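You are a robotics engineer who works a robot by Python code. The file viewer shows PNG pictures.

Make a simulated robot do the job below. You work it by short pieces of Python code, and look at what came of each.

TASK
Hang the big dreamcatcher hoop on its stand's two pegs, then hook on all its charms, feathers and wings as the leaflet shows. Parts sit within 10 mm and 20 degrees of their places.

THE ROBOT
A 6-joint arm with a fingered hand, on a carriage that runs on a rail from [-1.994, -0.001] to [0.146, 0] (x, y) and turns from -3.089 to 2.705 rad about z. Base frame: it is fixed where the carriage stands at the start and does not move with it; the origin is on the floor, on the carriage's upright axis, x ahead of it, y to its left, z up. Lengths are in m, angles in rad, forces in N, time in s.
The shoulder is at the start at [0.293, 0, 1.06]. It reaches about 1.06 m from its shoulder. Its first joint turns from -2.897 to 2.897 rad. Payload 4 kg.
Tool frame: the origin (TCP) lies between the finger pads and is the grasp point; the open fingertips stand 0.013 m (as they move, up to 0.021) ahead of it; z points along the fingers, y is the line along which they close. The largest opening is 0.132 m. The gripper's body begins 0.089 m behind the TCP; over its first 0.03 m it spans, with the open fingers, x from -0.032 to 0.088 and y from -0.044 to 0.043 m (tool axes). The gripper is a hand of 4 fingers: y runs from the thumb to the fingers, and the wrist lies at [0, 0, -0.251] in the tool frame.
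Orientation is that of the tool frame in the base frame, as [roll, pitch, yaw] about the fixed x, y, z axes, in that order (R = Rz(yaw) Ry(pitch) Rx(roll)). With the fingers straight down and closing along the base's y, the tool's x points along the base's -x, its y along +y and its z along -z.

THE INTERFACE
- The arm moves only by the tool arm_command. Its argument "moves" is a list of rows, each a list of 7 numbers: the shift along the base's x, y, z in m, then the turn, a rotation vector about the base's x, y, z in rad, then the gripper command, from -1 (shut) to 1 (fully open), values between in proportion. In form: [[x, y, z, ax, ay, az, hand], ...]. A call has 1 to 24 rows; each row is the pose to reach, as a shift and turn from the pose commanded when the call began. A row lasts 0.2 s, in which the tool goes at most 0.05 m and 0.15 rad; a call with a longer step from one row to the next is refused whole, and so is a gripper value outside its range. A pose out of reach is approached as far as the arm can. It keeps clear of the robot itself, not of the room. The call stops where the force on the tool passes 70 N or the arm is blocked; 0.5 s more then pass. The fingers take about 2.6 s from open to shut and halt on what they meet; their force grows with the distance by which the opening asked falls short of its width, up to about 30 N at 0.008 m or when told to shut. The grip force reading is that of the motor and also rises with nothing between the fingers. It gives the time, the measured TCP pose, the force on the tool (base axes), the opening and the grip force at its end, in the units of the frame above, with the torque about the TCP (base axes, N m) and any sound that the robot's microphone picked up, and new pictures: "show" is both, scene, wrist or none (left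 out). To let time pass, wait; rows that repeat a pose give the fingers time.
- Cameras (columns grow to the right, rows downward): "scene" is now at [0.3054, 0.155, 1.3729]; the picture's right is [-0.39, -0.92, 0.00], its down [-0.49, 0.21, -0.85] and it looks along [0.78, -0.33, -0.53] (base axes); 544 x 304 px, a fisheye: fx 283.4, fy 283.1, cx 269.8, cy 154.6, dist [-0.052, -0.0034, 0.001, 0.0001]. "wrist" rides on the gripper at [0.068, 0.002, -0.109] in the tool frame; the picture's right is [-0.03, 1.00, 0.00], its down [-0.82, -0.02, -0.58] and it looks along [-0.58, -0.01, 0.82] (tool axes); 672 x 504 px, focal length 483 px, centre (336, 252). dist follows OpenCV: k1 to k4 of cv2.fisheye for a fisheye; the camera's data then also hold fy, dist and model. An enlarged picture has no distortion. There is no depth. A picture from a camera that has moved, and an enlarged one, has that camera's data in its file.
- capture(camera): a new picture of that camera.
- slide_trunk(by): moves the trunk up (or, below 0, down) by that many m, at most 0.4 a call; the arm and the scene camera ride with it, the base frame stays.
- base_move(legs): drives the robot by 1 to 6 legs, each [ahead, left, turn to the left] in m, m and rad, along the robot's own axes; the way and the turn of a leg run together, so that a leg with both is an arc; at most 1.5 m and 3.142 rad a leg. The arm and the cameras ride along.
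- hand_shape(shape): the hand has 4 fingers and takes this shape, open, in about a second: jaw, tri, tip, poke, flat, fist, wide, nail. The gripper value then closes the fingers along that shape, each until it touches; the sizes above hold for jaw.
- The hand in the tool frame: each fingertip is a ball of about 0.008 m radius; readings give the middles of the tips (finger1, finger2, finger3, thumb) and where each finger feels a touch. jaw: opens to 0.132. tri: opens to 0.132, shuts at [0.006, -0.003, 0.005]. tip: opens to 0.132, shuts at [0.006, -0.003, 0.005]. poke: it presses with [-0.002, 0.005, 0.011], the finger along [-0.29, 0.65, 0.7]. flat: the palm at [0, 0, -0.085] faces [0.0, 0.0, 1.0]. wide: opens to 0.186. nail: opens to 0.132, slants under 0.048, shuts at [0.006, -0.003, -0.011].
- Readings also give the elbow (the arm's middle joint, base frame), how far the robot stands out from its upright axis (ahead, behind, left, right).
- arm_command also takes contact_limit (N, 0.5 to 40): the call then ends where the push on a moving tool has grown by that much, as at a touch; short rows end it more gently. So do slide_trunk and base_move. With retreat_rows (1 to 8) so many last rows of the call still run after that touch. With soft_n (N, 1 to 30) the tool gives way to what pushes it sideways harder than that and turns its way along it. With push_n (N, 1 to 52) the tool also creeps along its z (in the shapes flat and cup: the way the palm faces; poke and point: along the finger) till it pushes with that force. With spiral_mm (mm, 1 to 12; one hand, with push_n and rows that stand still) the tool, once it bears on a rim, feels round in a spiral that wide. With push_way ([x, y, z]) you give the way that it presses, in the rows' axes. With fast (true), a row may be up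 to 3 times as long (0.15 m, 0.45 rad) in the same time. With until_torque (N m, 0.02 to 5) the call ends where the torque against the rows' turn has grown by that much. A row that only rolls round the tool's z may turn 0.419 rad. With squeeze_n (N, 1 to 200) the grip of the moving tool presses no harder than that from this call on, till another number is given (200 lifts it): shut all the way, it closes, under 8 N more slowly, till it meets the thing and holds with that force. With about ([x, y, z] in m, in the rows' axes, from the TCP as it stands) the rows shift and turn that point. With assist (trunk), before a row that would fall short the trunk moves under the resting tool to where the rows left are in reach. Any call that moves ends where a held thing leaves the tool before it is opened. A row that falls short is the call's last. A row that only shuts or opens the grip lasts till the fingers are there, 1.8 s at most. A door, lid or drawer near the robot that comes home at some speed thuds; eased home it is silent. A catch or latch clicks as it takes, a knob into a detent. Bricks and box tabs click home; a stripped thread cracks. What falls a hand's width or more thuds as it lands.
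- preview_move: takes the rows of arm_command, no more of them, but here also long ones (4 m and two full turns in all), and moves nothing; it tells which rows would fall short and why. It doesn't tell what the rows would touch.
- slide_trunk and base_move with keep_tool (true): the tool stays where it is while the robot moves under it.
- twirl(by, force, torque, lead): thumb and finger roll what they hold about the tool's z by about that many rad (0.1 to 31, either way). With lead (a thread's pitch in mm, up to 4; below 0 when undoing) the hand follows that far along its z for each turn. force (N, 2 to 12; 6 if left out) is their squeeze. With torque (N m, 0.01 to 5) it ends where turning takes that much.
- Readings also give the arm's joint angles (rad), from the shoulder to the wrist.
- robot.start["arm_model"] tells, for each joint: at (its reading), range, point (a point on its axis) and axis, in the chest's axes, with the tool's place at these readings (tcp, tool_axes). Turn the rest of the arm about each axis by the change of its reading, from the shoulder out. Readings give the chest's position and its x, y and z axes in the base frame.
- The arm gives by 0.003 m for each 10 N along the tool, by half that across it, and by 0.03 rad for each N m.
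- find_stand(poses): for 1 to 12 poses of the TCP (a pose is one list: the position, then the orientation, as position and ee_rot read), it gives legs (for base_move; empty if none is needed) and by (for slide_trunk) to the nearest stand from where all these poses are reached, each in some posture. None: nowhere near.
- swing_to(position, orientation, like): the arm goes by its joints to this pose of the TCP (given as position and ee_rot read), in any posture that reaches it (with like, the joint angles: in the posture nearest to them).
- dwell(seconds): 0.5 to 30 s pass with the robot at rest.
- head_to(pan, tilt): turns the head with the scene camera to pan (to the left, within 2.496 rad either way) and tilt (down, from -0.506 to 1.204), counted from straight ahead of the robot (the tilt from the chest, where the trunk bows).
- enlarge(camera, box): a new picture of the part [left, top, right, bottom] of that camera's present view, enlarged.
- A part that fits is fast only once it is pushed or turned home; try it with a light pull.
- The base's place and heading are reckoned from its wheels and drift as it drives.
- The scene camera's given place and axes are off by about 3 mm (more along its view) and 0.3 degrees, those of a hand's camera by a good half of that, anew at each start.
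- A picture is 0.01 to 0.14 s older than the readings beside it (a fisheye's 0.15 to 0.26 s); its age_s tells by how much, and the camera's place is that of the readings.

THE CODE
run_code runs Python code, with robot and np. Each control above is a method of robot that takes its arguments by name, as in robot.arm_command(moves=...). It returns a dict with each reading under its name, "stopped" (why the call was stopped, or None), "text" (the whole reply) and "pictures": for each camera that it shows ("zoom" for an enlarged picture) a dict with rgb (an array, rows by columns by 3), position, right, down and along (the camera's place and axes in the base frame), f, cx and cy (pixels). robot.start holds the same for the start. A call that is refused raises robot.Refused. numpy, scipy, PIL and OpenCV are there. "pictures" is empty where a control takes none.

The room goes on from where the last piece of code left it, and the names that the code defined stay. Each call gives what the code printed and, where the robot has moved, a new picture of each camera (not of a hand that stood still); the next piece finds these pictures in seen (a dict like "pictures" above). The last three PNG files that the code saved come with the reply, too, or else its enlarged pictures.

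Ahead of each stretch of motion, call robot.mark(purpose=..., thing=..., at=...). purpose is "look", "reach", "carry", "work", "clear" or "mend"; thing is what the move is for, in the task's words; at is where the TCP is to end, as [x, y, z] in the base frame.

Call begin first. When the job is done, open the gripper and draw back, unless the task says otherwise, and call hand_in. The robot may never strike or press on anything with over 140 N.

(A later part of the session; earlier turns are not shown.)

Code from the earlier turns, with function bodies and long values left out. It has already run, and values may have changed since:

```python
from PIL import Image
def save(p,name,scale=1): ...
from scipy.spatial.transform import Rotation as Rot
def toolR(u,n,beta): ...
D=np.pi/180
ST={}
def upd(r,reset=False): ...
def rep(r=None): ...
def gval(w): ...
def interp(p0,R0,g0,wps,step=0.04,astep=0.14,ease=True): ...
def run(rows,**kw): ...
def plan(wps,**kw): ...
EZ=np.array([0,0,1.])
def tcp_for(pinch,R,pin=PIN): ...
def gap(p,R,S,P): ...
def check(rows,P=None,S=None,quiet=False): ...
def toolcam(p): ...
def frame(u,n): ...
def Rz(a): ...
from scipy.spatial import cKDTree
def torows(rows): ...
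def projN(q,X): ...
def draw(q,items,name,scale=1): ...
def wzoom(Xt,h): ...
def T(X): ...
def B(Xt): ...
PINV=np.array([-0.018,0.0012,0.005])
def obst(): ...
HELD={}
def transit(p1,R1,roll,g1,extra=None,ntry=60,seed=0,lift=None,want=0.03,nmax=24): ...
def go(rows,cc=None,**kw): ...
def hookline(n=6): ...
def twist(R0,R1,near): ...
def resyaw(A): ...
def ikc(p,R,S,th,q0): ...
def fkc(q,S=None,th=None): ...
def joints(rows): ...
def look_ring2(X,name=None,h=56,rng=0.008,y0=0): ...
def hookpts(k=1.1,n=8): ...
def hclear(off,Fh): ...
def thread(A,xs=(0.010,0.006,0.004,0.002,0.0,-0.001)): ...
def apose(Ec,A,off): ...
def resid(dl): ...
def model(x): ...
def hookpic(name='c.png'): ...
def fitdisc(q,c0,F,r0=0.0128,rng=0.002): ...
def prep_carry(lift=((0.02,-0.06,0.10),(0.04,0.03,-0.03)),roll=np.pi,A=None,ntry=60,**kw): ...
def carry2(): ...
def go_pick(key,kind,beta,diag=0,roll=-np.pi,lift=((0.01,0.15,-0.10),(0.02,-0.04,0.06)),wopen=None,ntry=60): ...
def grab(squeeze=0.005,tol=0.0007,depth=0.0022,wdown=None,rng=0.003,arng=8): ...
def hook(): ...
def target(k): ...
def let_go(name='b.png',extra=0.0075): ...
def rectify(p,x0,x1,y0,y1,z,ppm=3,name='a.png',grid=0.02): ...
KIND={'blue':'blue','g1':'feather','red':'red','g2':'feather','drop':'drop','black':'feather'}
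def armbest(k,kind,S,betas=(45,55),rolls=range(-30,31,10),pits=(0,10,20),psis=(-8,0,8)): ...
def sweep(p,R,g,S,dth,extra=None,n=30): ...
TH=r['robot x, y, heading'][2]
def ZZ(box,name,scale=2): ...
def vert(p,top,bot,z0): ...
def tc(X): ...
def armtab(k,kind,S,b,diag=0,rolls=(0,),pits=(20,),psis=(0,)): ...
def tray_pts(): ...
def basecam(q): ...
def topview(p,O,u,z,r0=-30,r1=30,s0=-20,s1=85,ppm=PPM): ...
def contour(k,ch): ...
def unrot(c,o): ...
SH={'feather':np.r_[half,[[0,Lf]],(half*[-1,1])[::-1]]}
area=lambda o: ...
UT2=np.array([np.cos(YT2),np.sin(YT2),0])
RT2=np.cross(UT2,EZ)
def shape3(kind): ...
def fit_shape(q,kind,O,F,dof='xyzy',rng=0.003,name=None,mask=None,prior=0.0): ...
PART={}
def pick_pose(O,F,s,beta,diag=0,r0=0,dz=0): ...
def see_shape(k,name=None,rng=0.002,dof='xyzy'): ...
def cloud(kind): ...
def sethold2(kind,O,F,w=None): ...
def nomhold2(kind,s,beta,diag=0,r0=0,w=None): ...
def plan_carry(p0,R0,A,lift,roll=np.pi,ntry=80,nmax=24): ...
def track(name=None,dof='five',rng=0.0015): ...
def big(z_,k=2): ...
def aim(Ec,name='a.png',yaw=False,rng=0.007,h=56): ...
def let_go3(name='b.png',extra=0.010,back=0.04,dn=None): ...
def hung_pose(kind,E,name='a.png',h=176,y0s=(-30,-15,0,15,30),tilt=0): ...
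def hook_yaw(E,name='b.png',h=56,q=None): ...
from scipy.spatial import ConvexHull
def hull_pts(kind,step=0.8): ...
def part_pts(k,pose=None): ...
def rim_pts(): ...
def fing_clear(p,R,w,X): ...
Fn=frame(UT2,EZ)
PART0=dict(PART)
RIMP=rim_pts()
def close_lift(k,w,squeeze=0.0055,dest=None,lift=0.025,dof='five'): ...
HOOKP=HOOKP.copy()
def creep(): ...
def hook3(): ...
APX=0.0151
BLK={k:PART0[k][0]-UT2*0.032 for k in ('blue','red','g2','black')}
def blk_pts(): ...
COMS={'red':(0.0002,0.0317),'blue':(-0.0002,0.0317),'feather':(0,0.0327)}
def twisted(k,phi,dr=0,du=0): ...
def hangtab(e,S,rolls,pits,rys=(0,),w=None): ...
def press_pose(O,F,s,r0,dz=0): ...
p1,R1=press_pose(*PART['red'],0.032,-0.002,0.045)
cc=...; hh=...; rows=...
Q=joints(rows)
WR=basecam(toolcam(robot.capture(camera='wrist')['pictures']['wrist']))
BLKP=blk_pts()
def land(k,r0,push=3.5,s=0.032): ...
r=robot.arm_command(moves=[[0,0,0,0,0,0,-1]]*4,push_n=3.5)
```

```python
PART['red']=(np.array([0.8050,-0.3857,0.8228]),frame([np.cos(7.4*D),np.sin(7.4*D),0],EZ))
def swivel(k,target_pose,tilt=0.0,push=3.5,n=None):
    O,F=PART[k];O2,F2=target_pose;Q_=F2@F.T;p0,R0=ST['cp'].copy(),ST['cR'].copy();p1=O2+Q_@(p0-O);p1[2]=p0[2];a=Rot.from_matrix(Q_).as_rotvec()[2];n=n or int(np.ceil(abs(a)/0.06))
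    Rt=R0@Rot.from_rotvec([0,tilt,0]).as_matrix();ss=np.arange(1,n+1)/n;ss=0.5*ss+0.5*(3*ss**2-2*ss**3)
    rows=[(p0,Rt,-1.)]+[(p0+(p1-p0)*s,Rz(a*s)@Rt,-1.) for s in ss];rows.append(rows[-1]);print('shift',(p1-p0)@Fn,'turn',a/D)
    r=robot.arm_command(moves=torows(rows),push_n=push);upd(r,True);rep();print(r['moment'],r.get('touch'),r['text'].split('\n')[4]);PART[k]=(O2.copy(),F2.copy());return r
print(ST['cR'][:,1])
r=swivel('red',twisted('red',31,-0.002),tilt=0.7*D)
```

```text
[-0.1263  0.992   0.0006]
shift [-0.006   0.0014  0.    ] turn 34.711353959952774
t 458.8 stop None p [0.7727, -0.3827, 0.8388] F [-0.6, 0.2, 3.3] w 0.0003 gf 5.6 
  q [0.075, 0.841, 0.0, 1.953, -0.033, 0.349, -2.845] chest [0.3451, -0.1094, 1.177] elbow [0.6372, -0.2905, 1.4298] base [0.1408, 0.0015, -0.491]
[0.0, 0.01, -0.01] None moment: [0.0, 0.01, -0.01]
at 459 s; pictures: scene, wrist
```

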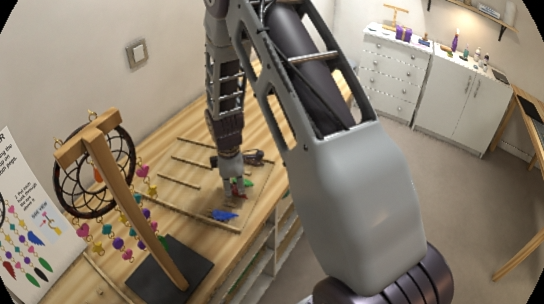

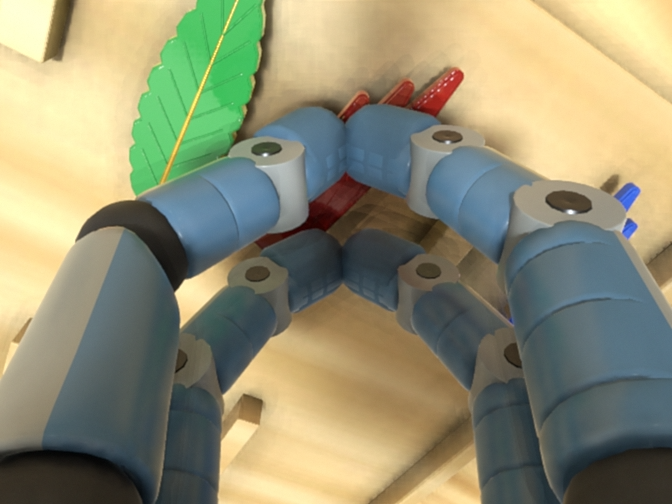

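```python
import inspect, time
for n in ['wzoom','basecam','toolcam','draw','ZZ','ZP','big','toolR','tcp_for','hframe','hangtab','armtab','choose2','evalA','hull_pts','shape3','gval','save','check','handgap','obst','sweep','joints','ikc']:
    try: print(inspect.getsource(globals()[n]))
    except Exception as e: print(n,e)
print(COMS, PINV, Fn, BLK, PART0)
r=robot.capture(camera='wrist'); save(r['pictures']['wrist'],'a.png')
r=robot.capture(camera='scene'); save(r['pictures']['scene'],'b.png')
print(ST['r']['text'])
```

```text
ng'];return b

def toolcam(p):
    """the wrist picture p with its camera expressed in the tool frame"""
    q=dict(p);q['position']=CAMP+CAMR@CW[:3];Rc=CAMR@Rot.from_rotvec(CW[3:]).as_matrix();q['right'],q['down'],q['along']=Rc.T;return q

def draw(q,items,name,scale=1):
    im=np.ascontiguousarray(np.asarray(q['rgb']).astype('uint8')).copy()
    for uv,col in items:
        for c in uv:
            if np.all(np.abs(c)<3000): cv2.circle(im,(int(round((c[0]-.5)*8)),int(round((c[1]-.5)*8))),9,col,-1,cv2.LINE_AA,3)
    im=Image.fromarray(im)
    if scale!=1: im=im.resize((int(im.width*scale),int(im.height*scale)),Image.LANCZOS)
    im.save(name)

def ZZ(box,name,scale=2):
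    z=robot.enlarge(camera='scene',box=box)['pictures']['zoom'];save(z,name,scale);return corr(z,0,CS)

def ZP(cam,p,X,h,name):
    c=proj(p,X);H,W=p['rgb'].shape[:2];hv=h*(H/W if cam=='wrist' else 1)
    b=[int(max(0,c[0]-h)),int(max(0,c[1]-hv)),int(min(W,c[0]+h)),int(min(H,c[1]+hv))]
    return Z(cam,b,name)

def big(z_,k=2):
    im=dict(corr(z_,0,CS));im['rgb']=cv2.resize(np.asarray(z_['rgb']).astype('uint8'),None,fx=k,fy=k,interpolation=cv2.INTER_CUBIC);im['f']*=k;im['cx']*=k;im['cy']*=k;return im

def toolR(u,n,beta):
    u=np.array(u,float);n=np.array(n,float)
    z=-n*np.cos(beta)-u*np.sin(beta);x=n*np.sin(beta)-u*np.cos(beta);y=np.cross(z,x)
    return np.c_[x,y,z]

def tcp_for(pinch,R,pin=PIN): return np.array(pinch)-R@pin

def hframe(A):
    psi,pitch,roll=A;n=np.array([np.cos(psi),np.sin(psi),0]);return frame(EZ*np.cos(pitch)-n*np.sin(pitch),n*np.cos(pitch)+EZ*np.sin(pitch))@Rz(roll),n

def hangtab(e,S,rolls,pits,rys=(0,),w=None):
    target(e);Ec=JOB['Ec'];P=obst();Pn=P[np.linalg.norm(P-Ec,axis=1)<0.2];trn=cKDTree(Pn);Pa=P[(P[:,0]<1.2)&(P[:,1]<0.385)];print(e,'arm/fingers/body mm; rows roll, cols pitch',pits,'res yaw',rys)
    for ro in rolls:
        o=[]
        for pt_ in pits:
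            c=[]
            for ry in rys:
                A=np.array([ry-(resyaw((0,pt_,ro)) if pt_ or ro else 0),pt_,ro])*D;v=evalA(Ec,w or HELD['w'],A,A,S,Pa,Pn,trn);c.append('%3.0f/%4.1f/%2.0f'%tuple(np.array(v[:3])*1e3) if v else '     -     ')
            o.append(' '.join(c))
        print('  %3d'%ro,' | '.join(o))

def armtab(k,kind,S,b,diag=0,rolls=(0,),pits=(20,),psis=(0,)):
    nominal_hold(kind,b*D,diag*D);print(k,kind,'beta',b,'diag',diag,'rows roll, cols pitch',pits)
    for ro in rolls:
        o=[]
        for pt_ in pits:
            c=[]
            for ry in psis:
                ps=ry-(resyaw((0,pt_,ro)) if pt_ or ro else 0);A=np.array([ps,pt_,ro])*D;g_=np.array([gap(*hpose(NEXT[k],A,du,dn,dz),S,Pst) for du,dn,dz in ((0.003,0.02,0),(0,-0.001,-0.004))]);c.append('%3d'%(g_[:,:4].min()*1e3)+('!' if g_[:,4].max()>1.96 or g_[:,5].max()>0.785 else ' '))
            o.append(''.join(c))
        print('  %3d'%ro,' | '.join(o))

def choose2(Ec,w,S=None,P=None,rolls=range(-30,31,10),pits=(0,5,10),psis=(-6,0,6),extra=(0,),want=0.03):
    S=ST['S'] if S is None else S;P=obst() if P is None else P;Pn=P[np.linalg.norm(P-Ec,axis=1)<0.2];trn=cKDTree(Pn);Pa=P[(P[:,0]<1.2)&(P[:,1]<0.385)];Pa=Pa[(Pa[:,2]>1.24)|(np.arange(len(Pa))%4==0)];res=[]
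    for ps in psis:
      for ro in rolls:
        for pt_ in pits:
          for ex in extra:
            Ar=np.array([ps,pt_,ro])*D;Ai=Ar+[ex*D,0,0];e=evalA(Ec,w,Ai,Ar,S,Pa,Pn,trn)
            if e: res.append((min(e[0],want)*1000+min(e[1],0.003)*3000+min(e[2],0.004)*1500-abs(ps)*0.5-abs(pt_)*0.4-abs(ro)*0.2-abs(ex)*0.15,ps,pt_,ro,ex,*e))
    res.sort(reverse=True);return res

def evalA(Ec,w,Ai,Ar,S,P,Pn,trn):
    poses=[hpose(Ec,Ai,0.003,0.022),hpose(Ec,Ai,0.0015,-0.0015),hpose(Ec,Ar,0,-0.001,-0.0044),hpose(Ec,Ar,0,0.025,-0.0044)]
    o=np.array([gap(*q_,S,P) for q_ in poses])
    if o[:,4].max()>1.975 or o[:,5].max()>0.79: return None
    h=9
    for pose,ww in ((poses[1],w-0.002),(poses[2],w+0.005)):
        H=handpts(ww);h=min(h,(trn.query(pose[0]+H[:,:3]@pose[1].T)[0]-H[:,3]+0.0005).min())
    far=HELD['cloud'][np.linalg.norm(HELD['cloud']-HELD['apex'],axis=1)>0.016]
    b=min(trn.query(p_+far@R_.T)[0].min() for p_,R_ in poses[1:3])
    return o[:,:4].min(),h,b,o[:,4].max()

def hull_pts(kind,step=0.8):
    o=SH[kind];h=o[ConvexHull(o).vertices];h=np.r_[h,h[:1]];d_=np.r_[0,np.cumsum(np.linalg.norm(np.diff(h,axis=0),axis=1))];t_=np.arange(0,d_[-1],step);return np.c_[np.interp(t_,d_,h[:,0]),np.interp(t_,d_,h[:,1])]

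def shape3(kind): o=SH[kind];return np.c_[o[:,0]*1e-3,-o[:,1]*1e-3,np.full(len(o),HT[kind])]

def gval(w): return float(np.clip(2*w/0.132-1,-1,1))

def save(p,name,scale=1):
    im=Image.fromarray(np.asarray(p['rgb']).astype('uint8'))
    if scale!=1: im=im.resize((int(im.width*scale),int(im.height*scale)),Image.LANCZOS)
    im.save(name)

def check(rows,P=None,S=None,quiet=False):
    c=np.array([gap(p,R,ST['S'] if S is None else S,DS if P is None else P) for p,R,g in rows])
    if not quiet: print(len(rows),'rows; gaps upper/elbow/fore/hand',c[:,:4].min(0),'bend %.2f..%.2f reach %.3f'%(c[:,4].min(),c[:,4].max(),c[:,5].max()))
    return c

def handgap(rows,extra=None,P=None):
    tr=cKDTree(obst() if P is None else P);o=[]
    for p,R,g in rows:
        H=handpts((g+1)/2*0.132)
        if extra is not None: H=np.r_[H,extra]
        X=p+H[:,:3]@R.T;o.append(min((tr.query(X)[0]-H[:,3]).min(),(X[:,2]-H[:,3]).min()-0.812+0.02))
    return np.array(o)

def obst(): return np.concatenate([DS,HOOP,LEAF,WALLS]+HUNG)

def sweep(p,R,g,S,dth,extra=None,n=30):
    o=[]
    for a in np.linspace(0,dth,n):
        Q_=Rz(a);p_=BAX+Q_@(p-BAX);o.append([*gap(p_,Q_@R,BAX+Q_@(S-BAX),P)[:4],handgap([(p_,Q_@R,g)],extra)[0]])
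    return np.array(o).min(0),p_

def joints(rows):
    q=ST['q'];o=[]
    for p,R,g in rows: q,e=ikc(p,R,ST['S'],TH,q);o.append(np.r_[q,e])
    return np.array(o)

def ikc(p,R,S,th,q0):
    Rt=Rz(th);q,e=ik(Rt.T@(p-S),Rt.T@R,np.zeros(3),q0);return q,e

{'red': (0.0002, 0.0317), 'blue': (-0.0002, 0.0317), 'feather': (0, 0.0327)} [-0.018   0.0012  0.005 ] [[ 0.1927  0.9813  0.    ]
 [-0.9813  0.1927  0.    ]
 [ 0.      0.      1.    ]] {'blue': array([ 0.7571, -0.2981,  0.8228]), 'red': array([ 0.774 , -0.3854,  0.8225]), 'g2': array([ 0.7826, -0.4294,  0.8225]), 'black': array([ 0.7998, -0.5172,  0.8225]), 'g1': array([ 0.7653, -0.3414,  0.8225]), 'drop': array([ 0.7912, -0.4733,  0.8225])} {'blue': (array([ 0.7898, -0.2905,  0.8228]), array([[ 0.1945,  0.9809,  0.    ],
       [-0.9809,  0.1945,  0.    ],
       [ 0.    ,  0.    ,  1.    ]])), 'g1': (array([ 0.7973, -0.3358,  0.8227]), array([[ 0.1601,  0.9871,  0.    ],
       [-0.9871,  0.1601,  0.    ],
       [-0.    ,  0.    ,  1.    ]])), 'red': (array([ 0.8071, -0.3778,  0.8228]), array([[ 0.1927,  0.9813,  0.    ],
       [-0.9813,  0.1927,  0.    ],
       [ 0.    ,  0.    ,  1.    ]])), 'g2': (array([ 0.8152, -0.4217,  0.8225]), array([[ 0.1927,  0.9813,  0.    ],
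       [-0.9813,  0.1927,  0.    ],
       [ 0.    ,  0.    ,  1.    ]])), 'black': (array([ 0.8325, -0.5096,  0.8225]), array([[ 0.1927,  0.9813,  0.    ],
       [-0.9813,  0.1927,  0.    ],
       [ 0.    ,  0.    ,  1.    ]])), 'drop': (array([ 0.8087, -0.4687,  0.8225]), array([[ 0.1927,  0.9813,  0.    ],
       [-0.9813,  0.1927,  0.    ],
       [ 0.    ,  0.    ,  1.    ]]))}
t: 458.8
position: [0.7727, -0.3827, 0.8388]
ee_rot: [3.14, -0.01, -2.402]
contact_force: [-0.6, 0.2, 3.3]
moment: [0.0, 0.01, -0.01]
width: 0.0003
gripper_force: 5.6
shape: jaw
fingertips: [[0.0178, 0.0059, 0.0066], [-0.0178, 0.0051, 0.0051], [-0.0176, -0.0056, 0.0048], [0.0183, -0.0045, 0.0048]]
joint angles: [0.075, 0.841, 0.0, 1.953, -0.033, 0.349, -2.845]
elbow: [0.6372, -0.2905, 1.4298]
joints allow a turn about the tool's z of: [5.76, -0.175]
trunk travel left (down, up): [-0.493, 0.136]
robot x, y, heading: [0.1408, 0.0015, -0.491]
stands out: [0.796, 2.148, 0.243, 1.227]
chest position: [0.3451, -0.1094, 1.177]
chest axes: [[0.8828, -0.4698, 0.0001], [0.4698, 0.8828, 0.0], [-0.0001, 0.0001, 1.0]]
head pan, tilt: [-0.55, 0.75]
at 459 s; pictures: a.png, b.png
```

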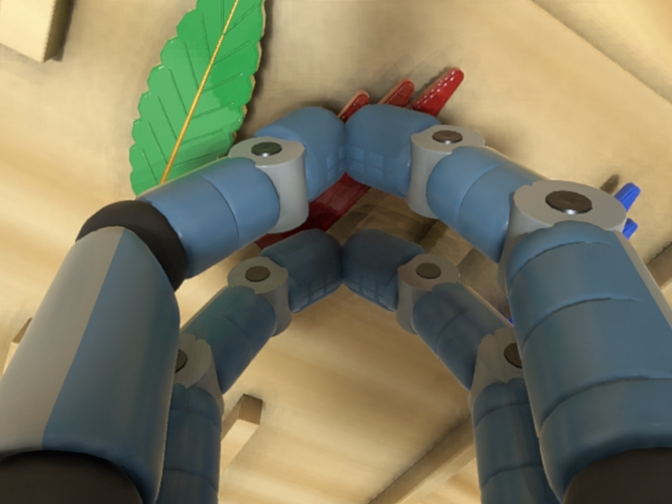

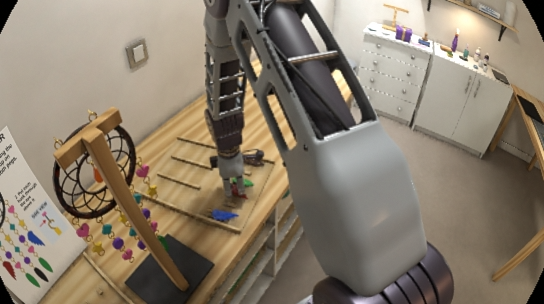

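```python
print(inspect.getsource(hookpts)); print(HOOKP, APX)
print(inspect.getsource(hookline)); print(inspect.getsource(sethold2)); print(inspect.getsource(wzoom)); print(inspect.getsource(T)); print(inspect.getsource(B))
for k in ('red','feather'):
    o=SH[k];h=o[ConvexHull(o).vertices];print(k,h[::max(1,len(h)//30)].round(1).tolist())
print(type(BLKP),type(RIMP), getattr(RIMP,'shape',None), PART.keys())
PART['red']=(np.array([0.805,-0.3857,0.8228]),Rz(7.4*D)@Rz(-11.1*D)@Fn)
from PIL import ImageDraw
def topview(name,extra=(),parts=('blue','red','g2','black'),poses={},c=None,sc=4):
    c=BLK['g2']+RT2*0.02 if c is None else c
    im=Image.new('RGB',(1200,640),'white');d=ImageDraw.Draw(im)
    f=lambda X:np.c_[600-((np.atleast_2d(X)-c)@np.array([-UT2[1],UT2[0],0]))*1e3*sc,340-((np.atleast_2d(X)-c)@UT2)*1e3*sc]
    bl=np.concatenate(list(BLKP.values())) if isinstance(BLKP,dict) else BLKP
    for x,y in f(bl): d.point((x,y),fill=(120,80,0))
    for x,y in f(RIMP): d.point((x,y),fill=(0,0,0))
    for k in parts:
        O,F=poses.get(k,PART[k]);o=SH[KIND[k]]*1e-3;X=O+np.c_[o[:,0],-o[:,1],0*o[:,0]]@F.T;d.polygon([tuple(v) for v in f(X)],outline={'blue':'blue','red':'red','g2':'green','black':'black'}[k])
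        for x,y in f(part_pts(k,(O,F))): d.point((x,y),fill=(128,128,128))
        r_,s_=COMS[KIND[k]];x,y=f(O+F[:,0]*r_-F[:,1]*s_)[0];d.ellipse([x-3,y-3,x+3,y+3],fill='orange')
    for X,r_,col in extra:
        x,y=f(X)[0];r_*=1e3*sc;d.ellipse([x-r_,y-r_,x+r_,y+r_],outline=col)
    im.save(name)
topview('a.png',[(B(np.array(t_)),0.008,'purple') for t_ in ST['r']['fingertips']])
print(RT2,UT2)
```

```text
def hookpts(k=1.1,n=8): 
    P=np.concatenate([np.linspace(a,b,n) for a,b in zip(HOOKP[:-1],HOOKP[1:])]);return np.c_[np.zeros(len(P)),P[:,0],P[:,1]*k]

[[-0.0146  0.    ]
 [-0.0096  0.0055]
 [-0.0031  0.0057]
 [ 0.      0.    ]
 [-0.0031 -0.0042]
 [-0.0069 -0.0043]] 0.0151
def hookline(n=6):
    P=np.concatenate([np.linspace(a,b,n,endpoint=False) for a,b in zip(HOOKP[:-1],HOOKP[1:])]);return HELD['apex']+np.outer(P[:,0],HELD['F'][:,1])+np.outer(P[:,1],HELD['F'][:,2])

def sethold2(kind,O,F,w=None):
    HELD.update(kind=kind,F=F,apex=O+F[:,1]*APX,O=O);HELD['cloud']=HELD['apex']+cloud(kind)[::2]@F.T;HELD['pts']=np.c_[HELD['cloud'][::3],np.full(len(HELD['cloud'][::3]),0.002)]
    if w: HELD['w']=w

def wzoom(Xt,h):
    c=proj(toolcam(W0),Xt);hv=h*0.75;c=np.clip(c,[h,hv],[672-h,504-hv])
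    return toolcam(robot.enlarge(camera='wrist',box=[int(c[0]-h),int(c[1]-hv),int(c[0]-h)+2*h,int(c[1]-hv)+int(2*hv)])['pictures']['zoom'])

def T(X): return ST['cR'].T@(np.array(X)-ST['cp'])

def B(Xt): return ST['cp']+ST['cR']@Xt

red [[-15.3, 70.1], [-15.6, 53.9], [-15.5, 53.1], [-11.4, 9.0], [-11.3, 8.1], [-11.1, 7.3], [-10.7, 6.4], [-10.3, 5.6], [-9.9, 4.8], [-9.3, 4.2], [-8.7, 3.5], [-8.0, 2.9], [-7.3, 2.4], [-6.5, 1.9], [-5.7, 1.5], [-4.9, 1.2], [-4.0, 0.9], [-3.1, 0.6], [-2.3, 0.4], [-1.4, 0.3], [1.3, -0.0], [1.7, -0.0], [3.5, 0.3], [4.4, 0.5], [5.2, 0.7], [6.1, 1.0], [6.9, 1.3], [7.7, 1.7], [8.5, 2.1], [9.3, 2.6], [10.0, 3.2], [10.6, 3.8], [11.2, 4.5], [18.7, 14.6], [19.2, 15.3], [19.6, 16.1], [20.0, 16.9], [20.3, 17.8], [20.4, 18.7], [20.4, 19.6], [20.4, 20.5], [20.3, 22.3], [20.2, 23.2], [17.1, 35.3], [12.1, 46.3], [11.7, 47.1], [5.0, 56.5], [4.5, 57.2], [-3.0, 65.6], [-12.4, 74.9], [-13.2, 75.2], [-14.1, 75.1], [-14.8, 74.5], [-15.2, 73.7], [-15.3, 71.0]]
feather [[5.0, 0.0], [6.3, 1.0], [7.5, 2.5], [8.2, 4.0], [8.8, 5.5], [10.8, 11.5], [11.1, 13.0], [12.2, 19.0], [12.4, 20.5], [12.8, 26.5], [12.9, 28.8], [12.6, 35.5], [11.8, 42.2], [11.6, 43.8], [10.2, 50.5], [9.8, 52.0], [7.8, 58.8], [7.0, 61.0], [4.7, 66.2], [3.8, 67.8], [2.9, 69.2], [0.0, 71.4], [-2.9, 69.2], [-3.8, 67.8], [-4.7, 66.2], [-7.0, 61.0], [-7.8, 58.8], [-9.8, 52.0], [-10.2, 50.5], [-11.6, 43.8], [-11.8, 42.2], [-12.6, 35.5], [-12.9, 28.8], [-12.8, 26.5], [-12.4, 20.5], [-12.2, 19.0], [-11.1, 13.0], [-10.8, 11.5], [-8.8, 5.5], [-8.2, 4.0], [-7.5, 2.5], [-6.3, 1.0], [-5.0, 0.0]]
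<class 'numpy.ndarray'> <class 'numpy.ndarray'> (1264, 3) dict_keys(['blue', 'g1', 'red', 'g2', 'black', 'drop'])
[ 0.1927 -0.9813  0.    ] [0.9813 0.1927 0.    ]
at 459 s; pictures: a.png
```

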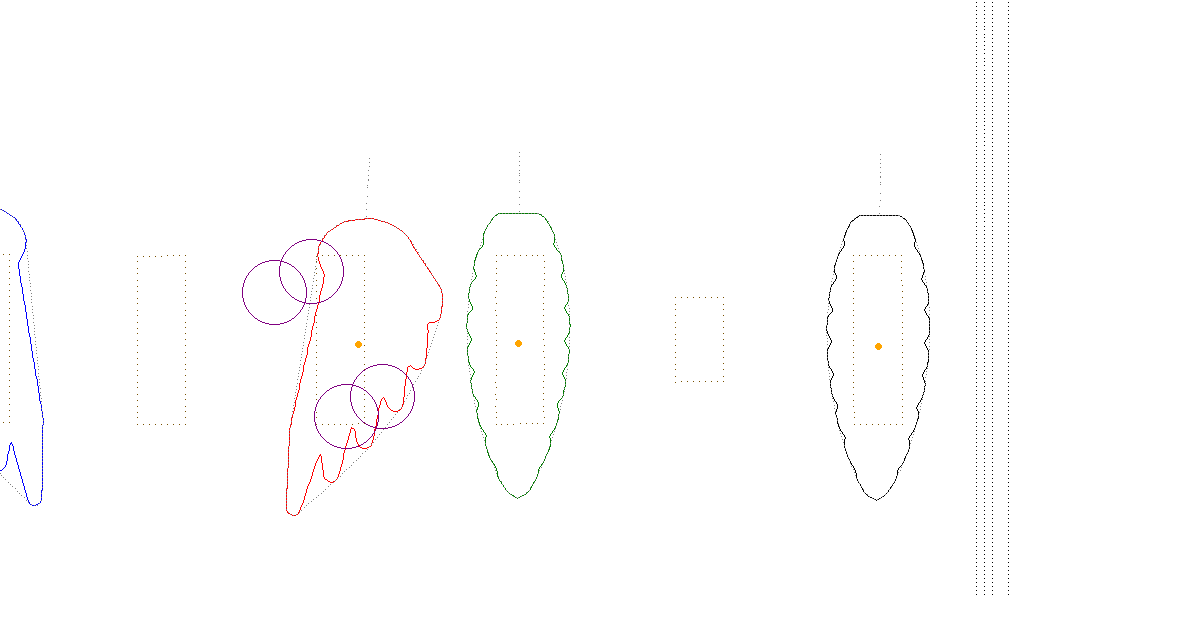

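```python
def hookpinch(O,F,beta=31*D,dz=0): return pick_pose(O,F,-0.009,beta,0,0,0.006+dz)
Xg=part_pts('g2')
print('phi dr du | fing clear open38 (4) | part gap | q')
for phi,dr,du in ((0,-2,12),(10,-2,12),(15,-2,10),(15,-2,12),(20,-2,8),(20,-2,10),(20,-1,10),(25,-1,8),(25,-2,6),(30,-2,0),(30,-1,6),(30,0,10)):
    O,F=twisted('red',phi,dr*1e-3,du*1e-3);p,R=pick_pose(O,F,0.0205,31*D,3*D,0.0039,0.0005)
    fc=fing_clear(p,R,0.038,Xg);pg_=cKDTree(Xg).query(part_pts('red',(O,F)))[0].min()
    q,e=ikc(p,R,ST['S'],TH,ST['q']);ph,Rh=hookpinch(O,F);q2,e2=ikc(ph,Rh,ST['S'],TH,ST['q'])
    print(phi,dr,du,fc.round(1),'%.1f'%(pg_*1e3),q.round(2),'%.4f'%e,'| hook q6 %.2f e %.4f'%(q2[6],e2),gap(ph,Rh,ST['S'],obst()).round(3))
O,F=PART['red'];ph,Rh=hookpinch(O,F);print(ph,ikc(ph,Rh,ST['S'],TH,ST['q']),fing_clear(ph,Rh,0.014,Xg),fing_clear(ph,Rh,0.002,part_pts('red')[:-20]))
print([ (j['range']) for j in robot.start['arm_model']['joints']] if isinstance(robot.start['arm_model'],dict) and 'joints' in robot.start['arm_model'] else robot.start['arm_model'])
```

```text
phi dr du | fing clear open38 (4) | part gap | q
0 -2 12 [52.7 50.7 -5.6  8.5] 15.4 [-0.06  1.06  0.    1.52 -0.32  1.05 -1.91] 0.0000 | hook q6 -1.93 e 0.0000 [0.087 0.077 0.092 0.183 1.102 0.653]
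10 -2 12 [49.6 51.8 -1.7  7.7] 16.7 [-0.09  1.04  0.    1.57 -0.41  1.   -1.98] 0.0000 | hook q6 -2.00 e 0.0000 [0.075 0.065 0.082 0.16  1.035 0.637]
15 -2 10 [48.1 51.9  0.1  7.7] 16.7 [-0.11  1.03  0.    1.61 -0.46  0.96 -2.  ] 0.0000 | hook q6 -2.03 e 0.0000 [0.069 0.061 0.078 0.147 0.994 0.626]
15 -2 12 [47.9 52.1  1.   7.7] 16.9 [-0.11  1.03  0.    1.6  -0.46  0.97 -2.01] 0.0000 | hook q6 -2.03 e 0.0000 [0.069 0.06  0.077 0.148 0.998 0.628]
20 -2 8 [46.4 52.1  2.1  7.7] 16.8 [-0.12  1.02  0.    1.64 -0.51  0.92 -2.03] 0.0000 | hook q6 -2.05 e 0.0000 [0.065 0.058 0.074 0.134 0.952 0.615]
20 -2 10 [46.2 52.2  3.   7.7] 16.9 [-0.12  1.02  0.    1.63 -0.51  0.93 -2.03] 0.0000 | hook q6 -2.05 e 0.0000 [0.064 0.057 0.074 0.135 0.956 0.616]
20 -1 10 [45.3 51.2  2.2  7.8] 15.9 [-0.12  1.02  0.    1.63 -0.51  0.93 -2.03] 0.0000 | hook q6 -2.06 e 0.0000 [0.065 0.057 0.074 0.135 0.956 0.617]
25 -1 8 [43.5 51.1  4.3  7.9] 15.6 [-0.13  1.01  0.    1.67 -0.57  0.89 -2.06] 0.0000 | hook q6 -2.08 e 0.0000 [0.061 0.055 0.07  0.121 0.912 0.605]
25 -2 6 [44.8 52.   4.3  7.8] 16.6 [-0.13  1.    0.    1.68 -0.57  0.89 -2.05] 0.0000 | hook q6 -2.07 e 0.0000 [0.061 0.055 0.07  0.119 0.908 0.602]
30 -2 0 [43.9 52.   5.2  7.8] 16.3 [-0.13  0.99  0.    1.73 -0.63  0.84 -2.07] 0.0000 | hook q6 -2.08 e 0.0000 [0.061 0.056 0.067 0.103 0.856 0.586]
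30 -1 6 [41.8 51.   6.5  8. ] 15.0 [-0.14  0.99  0.    1.71 -0.62  0.85 -2.07] 0.0000 | hook q6 -2.09 e 0.0000 [0.059 0.054 0.066 0.106 0.867 0.592]
30 0 10 [40.2 50.2  7.5  8.2] 13.9 [-0.14  1.    0.    1.7  -0.62  0.86 -2.08] 0.0000 | hook q6 -2.10 e 0.0000 [0.058 0.052 0.065 0.109 0.876 0.596]
[ 0.8013 -0.3874  0.8424] (array([-0.0706,  1.076 ,  0.    ,  1.4557, -0.3064,  1.1028, -1.9126]), np.float64(2.2434188119362177e-08)) [38.9626 38.084   7.7368 16.2967] [13.4717  3.1927  2.6302 15.9348]
{'at': [0.53721, -0.15097, 0.0, 1.86872, -0.00017, 1.42401, -2.10783], 'range': [[-2.86234, 2.86234], [-1.46608, 2.05949], [0.0, 0.0], [0.03491, 2.56563], [-2.86234, 2.86234], [-2.00713, 2.00713], [-3.00197, 3.00197]], 'point': [[0.0, 0.0, -0.1625], [0.0, 0.0, 0.0], [-0.0164, 0.0098, 0.1258], [-0.0208, 0.0124, 0.4252], [0.0865, -0.0515, 0.4472], [0.3038, -0.1809, 0.4098], [0.3038, -0.1809, 0.3398]], 'axis': [[0.0, 0.0, -1.0], [0.5117, 0.8592, 0.0], [0.0, 0.0, 0.0], [0.5117, 0.8592, 0.0], [0.8499, -0.5062, -0.1464], [0.5117, 0.8592, -0.0001], [-0.0001, 0.0, -1.0]], 'slides': [False, False, False, False, False, False, False], 'tcp': [0.3038, -0.1809, 0.1584], 'tool_axes': [[-1.0, 0.0, 0.0001], [0.0, 1.0, 0.0], [-0.0001, 0.0, -1.0]]}
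at 459 s; pictures: none, as the robot has not moved
```

```python
O,F=PART['red'];ph,Rh=hookpinch(O,F);p0,R0=ST['cp'].copy(),ST['cR'].copy()
rows=[(p0+[0,0,0.002],R0,-1.),(p0+[0,0,0.005],R0,-1.),(p0+[0,0,0.011],R0,gval(0.002))]
rows+=interp(*rows[-1],[(ph+[0,0,0.028],Rh,gval(0.022))],astep=0.12);rows+=[rows[-1]]
Xall=np.concatenate([part_pts(k) for k in ('red','g2','blue')])
print([round(fing_clear(p,R,(g+1)*0.066,Xall).min(),1) for p,R,g in rows]);cc=check(rows,obst())
robot.mark(purpose='reach',thing='red wing',at=list(map(float,ph)))
r=go(rows,cc);rep();print(r['fingertips'])
q,s=see_shape('red','a.png',0.005)
q,s=see_shape('g2','b.png',0.002)
```

```text
[np.float64(1.4), np.float64(4.4), np.float64(10.4), np.float64(12.3), np.float64(12.9), np.float64(12.9), np.float64(14.7), np.float64(17.8), np.float64(21.5), np.float64(25.5), np.float64(25.5)]
11 rows; gaps upper/elbow/fore/hand [0.0988 0.0915 0.1092 0.1593] bend 0.36..1.13 reach 0.647
t 461.4 stop None p [0.8016, -0.3877, 0.8699] F [0.0, 0.9, 0.6] w 0.0209 gf 0.1 
  q [-0.07, 1.03, 0.0, 1.47, -0.307, 1.136, -1.92] chest [0.3452, -0.1095, 1.177] elbow [0.6987, -0.2655, 1.3604] base [0.1408, 0.0015, -0.491]
[[0.0178, 0.0182, 0.0044], [-0.0181, 0.0187, 0.0052], [-0.0183, -0.0191, 0.0048], [0.0185, -0.0193, 0.0051]]
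red at [ 0.8046 -0.3835  0.8223] change (r,u,n,.,.,yaw) [-1.8 -0.1 -0.5  0.   0.   0.9] score 0.87 | pinch in part (r,s,n) [ 2.4 -9.1 34.5]
g2 at [ 0.8122 -0.4209  0.8234] change (r,u,n,.,.,yaw) [-2.1 -1.1  0.6  0.   0.   0.3] score 0.53 | pinch in part (r,s,n) [-35.4  -8.8  33.4]
at 461 s; pictures: scene, wrist, a.png, b.png
```

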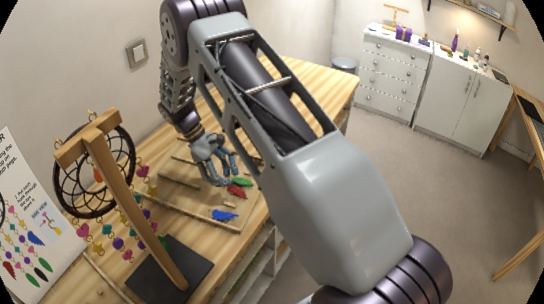

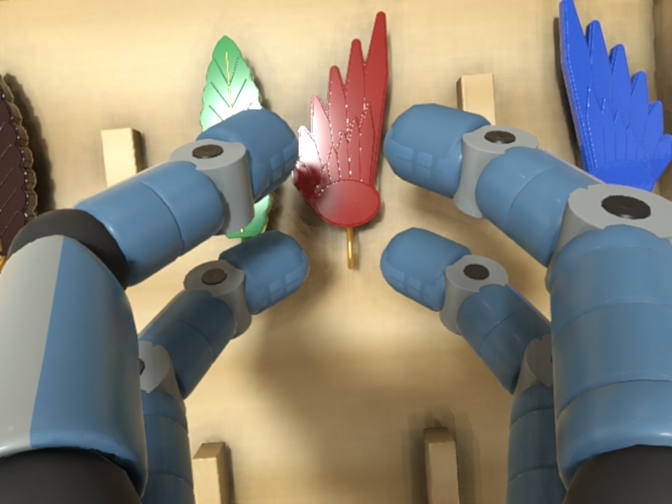

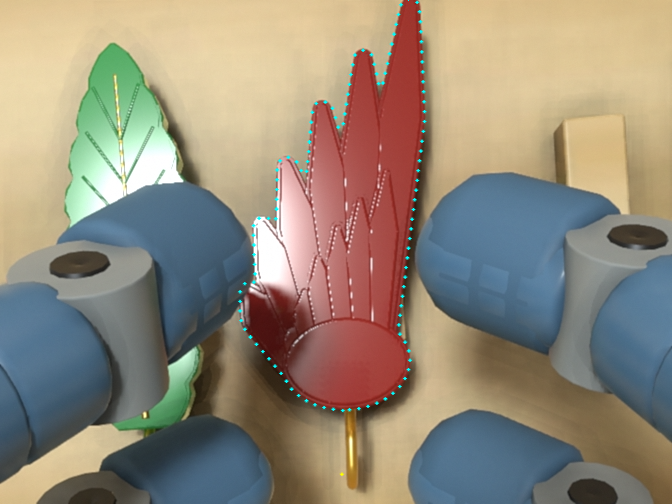

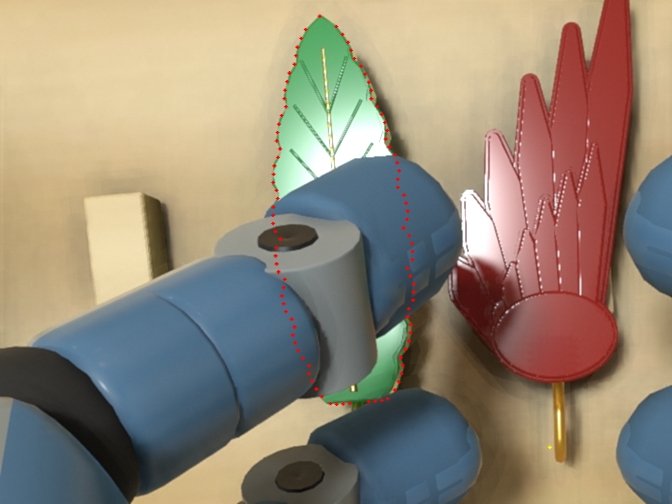

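```python
off=np.array([0.8122,-0.4209,0])-np.array([0.8138,-0.4235,0]);print(off@Fn)
def tb(X): return (np.atleast_2d(X)-ST['cp'])@ST['cR']
o1=wzoom(T(BLK['g1']-UT2*0.01),100);o2=wzoom(T(BLK['drop']),100)
top=BLKP[BLKP[:,2]>0.818]
for q_,n in ((o1,'a.png'),(o2,'b.png')):
    draw(q_,[(projN(q_,tb(top))[0],(255,0,0)),(projN(q_,tb(top+off))[0],(0,0,255))],n)
print(np.unique(BLKP[:,2]))
```

```text
[-0.0029 -0.0011  0.    ]
[0.8196]
at 461 s; pictures: a.png, b.png
```

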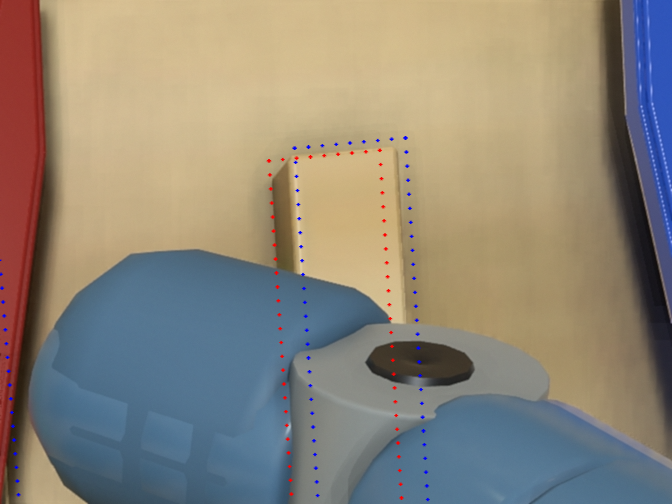

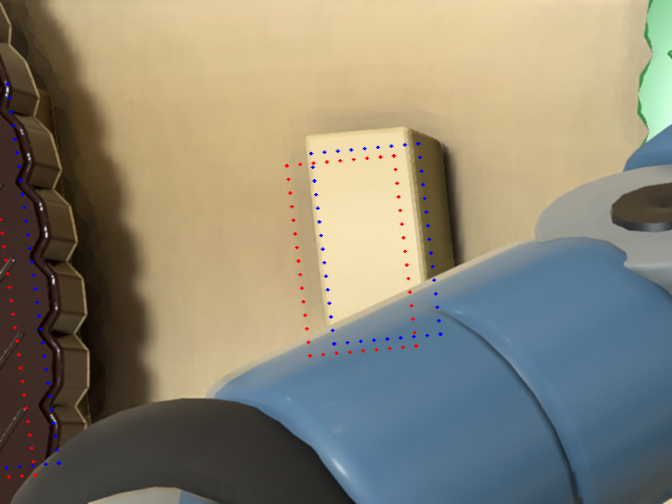

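```python
off=-0.002*RT2-0.0005*UT2
for k in BLK: BLK[k]=BLK[k]+off
BLKP=BLKP+off;RIMP=RIMP+off
PART['g2']=(np.array([0.8129,-0.4213,0.8226]),PART['g2'][1])
for k in ('blue','black'): PART[k]=(PART[k][0]+off,PART[k][1])
def comoff(k,blk=None):
    O,F=PART[k];r_,s_=COMS[KIND[k]];c=O+F[:,0]*r_-F[:,1]*s_;d=(c-BLK[blk or k])@Fn*1e3;print(k,'COM off block r %.1f u %.1f z %.4f, twist %.1f'%(d[0],d[1],c[2],np.arctan2(-(F[:,1]@RT2),F[:,1]@UT2)/D));return d
comoff('red')
O,F=PART['red'];ph,Rh=hookpinch(O,F)
rows=plan([(ph+[0,0,0.007],Rh,gval(0.014),0.006)]);rows+=[rows[-1]]
r=run(rows);rep();print(r['fingertips'])
q,s=see_shape('red','a.png',0.002);comoff('red')
qh=wzoom(PINV,80);O,F=PART['red'];hk=O+(hookpts()+[0,APX,0])@F.T;draw(qh,[(projN(qh,tb(hk))[0],(0,0,255)),(projN(qh,[PINV])[0],(255,255,0))],'b.png')
```

```text
red COM off block r 4.7 u -0.8 z 0.8223, twist -2.8
t 462.8 stop None p [0.8012, -0.3876, 0.8489] F [0.4, -0.8, -0.3] w 0.0129 gf 0.1 
  q [-0.073, 1.063, 0.0, 1.468, -0.314, 1.105, -1.913] chest [0.3452, -0.1095, 1.177] elbow [0.7041, -0.2653, 1.3492] base [0.1408, 0.0016, -0.491]
[[0.0173, 0.0139, 0.0048], [-0.0181, 0.015, 0.0042], [-0.0176, -0.0136, 0.0055], [0.0177, -0.0148, 0.0052]]
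red at [ 0.8051 -0.3834  0.822 ] change (r,u,n,.,.,yaw) [ 0.1  0.6 -0.2  0.   0.   0.3] score 0.66 | pinch in part (r,s,n) [ 0.1 -8.5 13.2]
red COM off block r 4.9 u -0.2 z 0.8220, twist -2.4
at 463 s; pictures: scene, wrist, a.png, b.png
```

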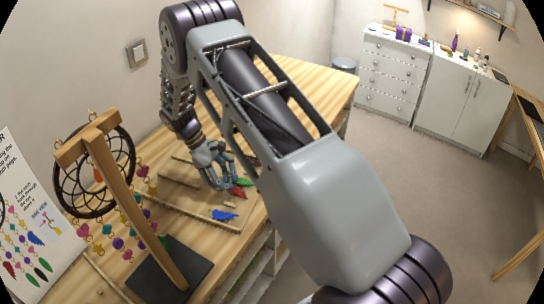

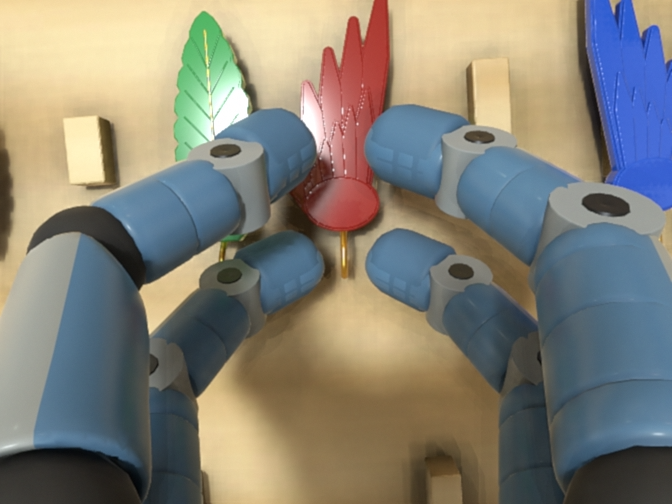

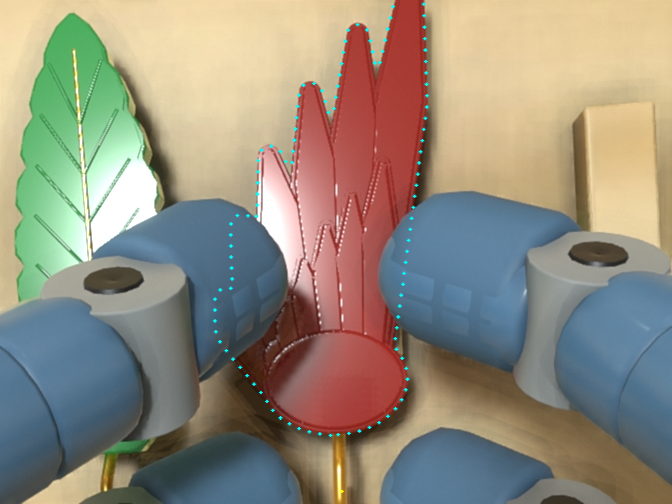

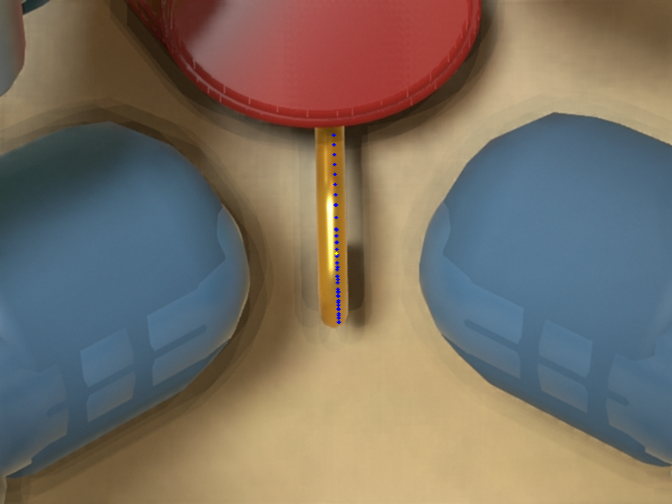

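```python
def hookpinch(O,F,beta=31*D,dz=0,r0=0): return pick_pose(O,F,-0.0089,beta,0,r0,0.001+dz)
O,F=PART['red'];O=O.copy();O[2]=0.8224;ph,Rh=hookpinch(O,F,r0=0.0003);print(ph-ST['cp'],fing_clear(ph,Rh,0.012,part_pts('g2')))
rows=plan([(ph,Rh,gval(0.010),0.0035)]);rows+=[rows[-1]]
r=run(rows);rep();print(r['fingertips'],r.get('touch'))
q,s=see_shape('red','a.png',0.002);comoff('red')
qh=wzoom(PINV,80);O,F=PART['red'];hk=O+(hookpts()+[0,APX,0])@F.T;draw(qh,[(projN(qh,tb(hk))[0],(0,0,255)),(projN(qh,[PINV])[0],(255,255,0))],'b.png')
```

```text
[ 0.0005 -0.0002 -0.0119] [35.7516 37.5696  4.7064 12.4269]
t 464.0 stop None p [0.803, -0.3865, 0.8347] F [0.0, -0.4, 0.2] w 0.0105 gf 0.1 
  q [-0.075, 1.087, 0.0, 1.461, -0.321, 1.087, -1.911] chest [0.3452, -0.1095, 1.177] elbow [0.7071, -0.2659, 1.3409] base [0.1408, 0.0016, -0.491]
[[0.0172, 0.0126, 0.0056], [-0.0174, 0.0128, 0.0053], [-0.0183, -0.0129, 0.0049], [0.0178, -0.0126, 0.0048]] None
red at [ 0.8052 -0.3841  0.822 ] change (r,u,n,.,.,yaw) [ 0.6  0.  -0.   0.   0.  -0.2] score 0.62 | pinch in part (r,s,n) [-0.4 -8.9  1.4]
red COM off block r 5.5 u -0.2 z 0.8220, twist -2.6
at 464 s; pictures: scene, wrist, a.png, b.png
```

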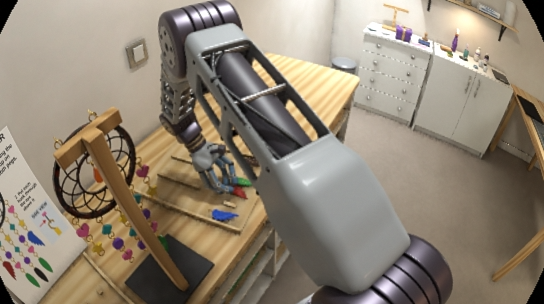

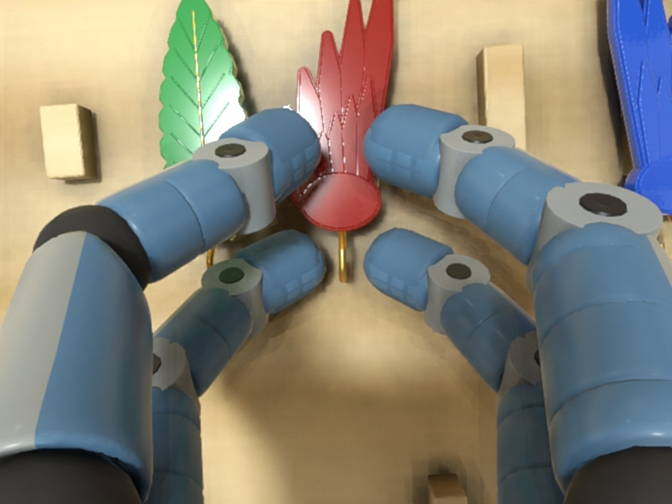

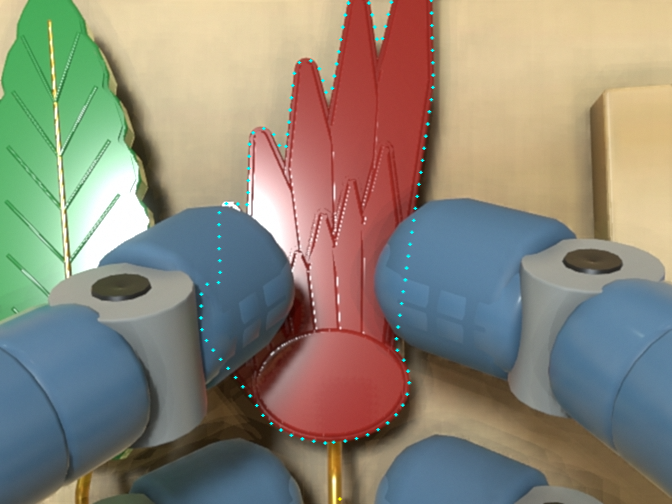

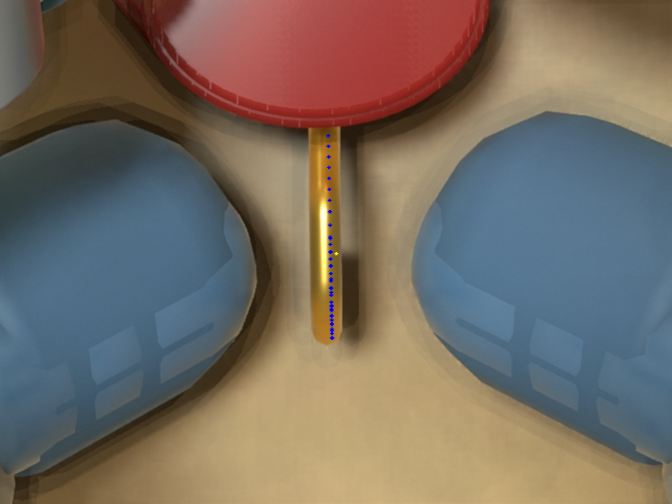

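```python
p,R=ST['cp'].copy(),ST['cR'].copy()
r=run([(p,R,gval(0.004)),(p,R,-1.),(p,R,-1.),(p,R,-1.)],squeeze_n=5);rep();print(r['fingertips'],r.get('touch'))
q,s=see_shape('red','a.png',0.002,'full');comoff('red')
qh=wzoom(PINV,80);O,F=PART['red'];hk=O+(hookpts()+[0,APX,0])@F.T;draw(qh,[(projN(qh,tb(hk))[0],(0,0,255)),(projN(qh,[PINV])[0],(255,255,0))],'b.png')
```

```text
t 465.8 stop None p [0.803, -0.3865, 0.8348] F [-0.1, -0.1, 0.1] w 0.0001 gf 5.6 
  q [-0.075, 1.086, 0.0, 1.461, -0.321, 1.087, -1.911] chest [0.3452, -0.1095, 1.177] elbow [0.7071, -0.2659, 1.3409] base [0.1408, 0.0015, -0.491]
[[0.0176, 0.0057, 0.005], [-0.0176, 0.0047, 0.0051], [-0.0179, -0.0056, 0.0049], [0.0186, -0.0062, 0.0048]] [None, [-0.0194, 0.0013, 0.0037], [-0.0185, -0.0012, 0.0027], None]
red at [ 0.8066 -0.3835  0.8241] change (r,u,n,.,.,yaw) [-0.2  1.2  1.6  1.1 -0.6  0.3] score 0.57 | pinch in part (r,s,n) [-0.  -7.4 -0.8]
red COM off block r 5.4 u 1.2 z 0.8235, twist -2.3
at 466 s; pictures: scene, wrist, a.png, b.png
```

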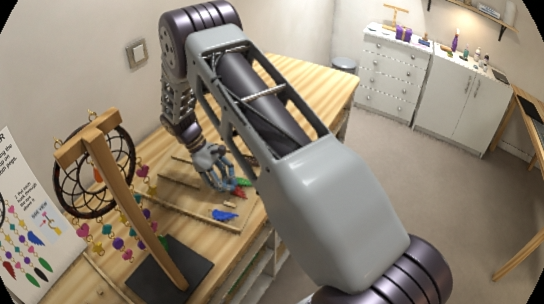

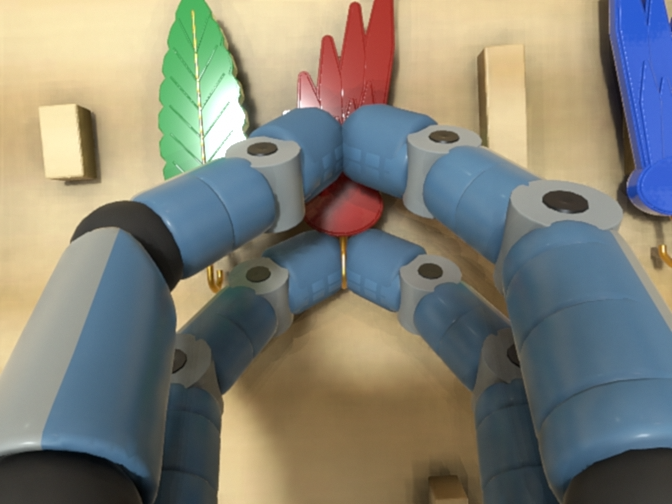

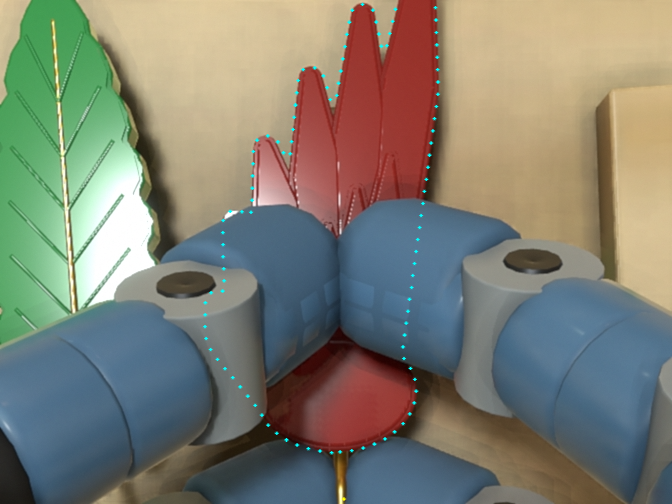

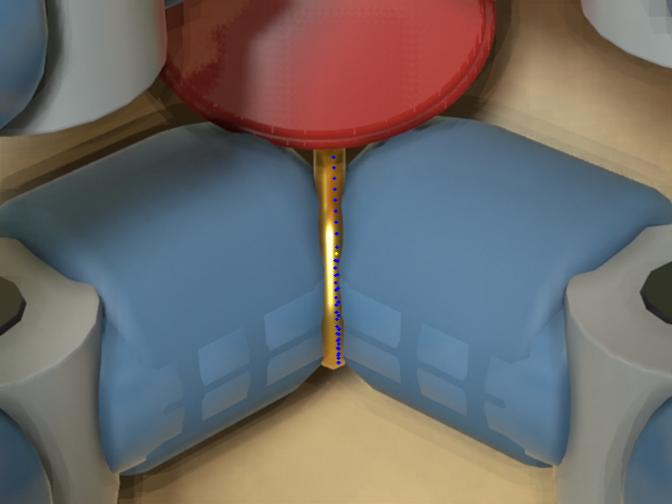

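```python
O,F=PART['red'];O=O.copy();p0,R0=ST['cp'].copy(),ST['cR'].copy()
def rigid(k,target_pose,frac=1.0,n=5,dz=0.0,dz0=None):
    """rows that carry part k (held) in the plane from its present pose to target_pose"""
    O,F=PART[k];O2,F2=target_pose;r_,s_=COMS[KIND[k]];c=O+F[:,0]*r_-F[:,1]*s_;c2=O2+F2[:,0]*r_-F2[:,1]*s_;c2[2]=c[2]
    a=np.arctan2(F2[1,1],F2[0,1])-np.arctan2(F[1,1],F[0,1]);p0,R0=ST['cp'].copy(),ST['cR'].copy();ss=np.arange(1,n+1)/n*frac
    return [(c+(c2-c)*s+Rz(a*s)@(p0-c)+EZ*dz,Rz(a*s)@R0,ST['g']) for s in ss]
def follow(k,rows,**kw):
    Ot,Ft=T(PART[k][0]),ST['cR'].T@PART[k][1];r=run(rows,**kw);PART[k]=(B(Ot),ST['cR']@Ft);return r
TG=twisted('red',27,-0.001,0.005)
rows=[(p0+[0,0,0.0015],R0,-1.)]+rigid('red',TG,0.5,4,0.002);rows+=[rows[-1]]
robot.mark(purpose='work',thing='red wing',at=list(map(float,hookpinch(*TG)[0])))
r=follow('red',rows);rep();print(r['fingertips'],r.get('touch'))
q,s=see_shape('red','a.png',0.003,'pitch');comoff('red');print('pitch',np.arcsin(PART['red'][1][2,1])/D)
```

```text
t 467.2 stop None p [0.8021, -0.3765, 0.8373] F [1.1, -0.4, -0.2] w 0.0001 gf 4.4 
  q [-0.131, 1.047, 0.0, 1.557, -0.442, 0.997, -2.002] chest [0.3452, -0.1095, 1.177] elbow [0.7098, -0.2457, 1.3559] base [0.1408, 0.0015, -0.491]
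[[0.0176, 0.0057, 0.005], [-0.0176, 0.0047, 0.0051], [-0.0179, -0.0056, 0.0049], [0.0186, -0.0062, 0.0048]] [None, [-0.0187, 0.0008, 0.003], [-0.0181, -0.0013, 0.0033], None]
red at [ 0.8057 -0.3724  0.8277] change (r,u,n,.,.,yaw) [ 0.1  0.1  0.   3.7  0.  -0.3] score 0.57 | pinch in part (r,s,n) [-0.3 -7.1 -2.9]
red COM off block r 2.2 u 3.3 z 0.8251, twist 12.2
pitch 4.726793107250349
at 467 s; pictures: scene, wrist, a.png
```

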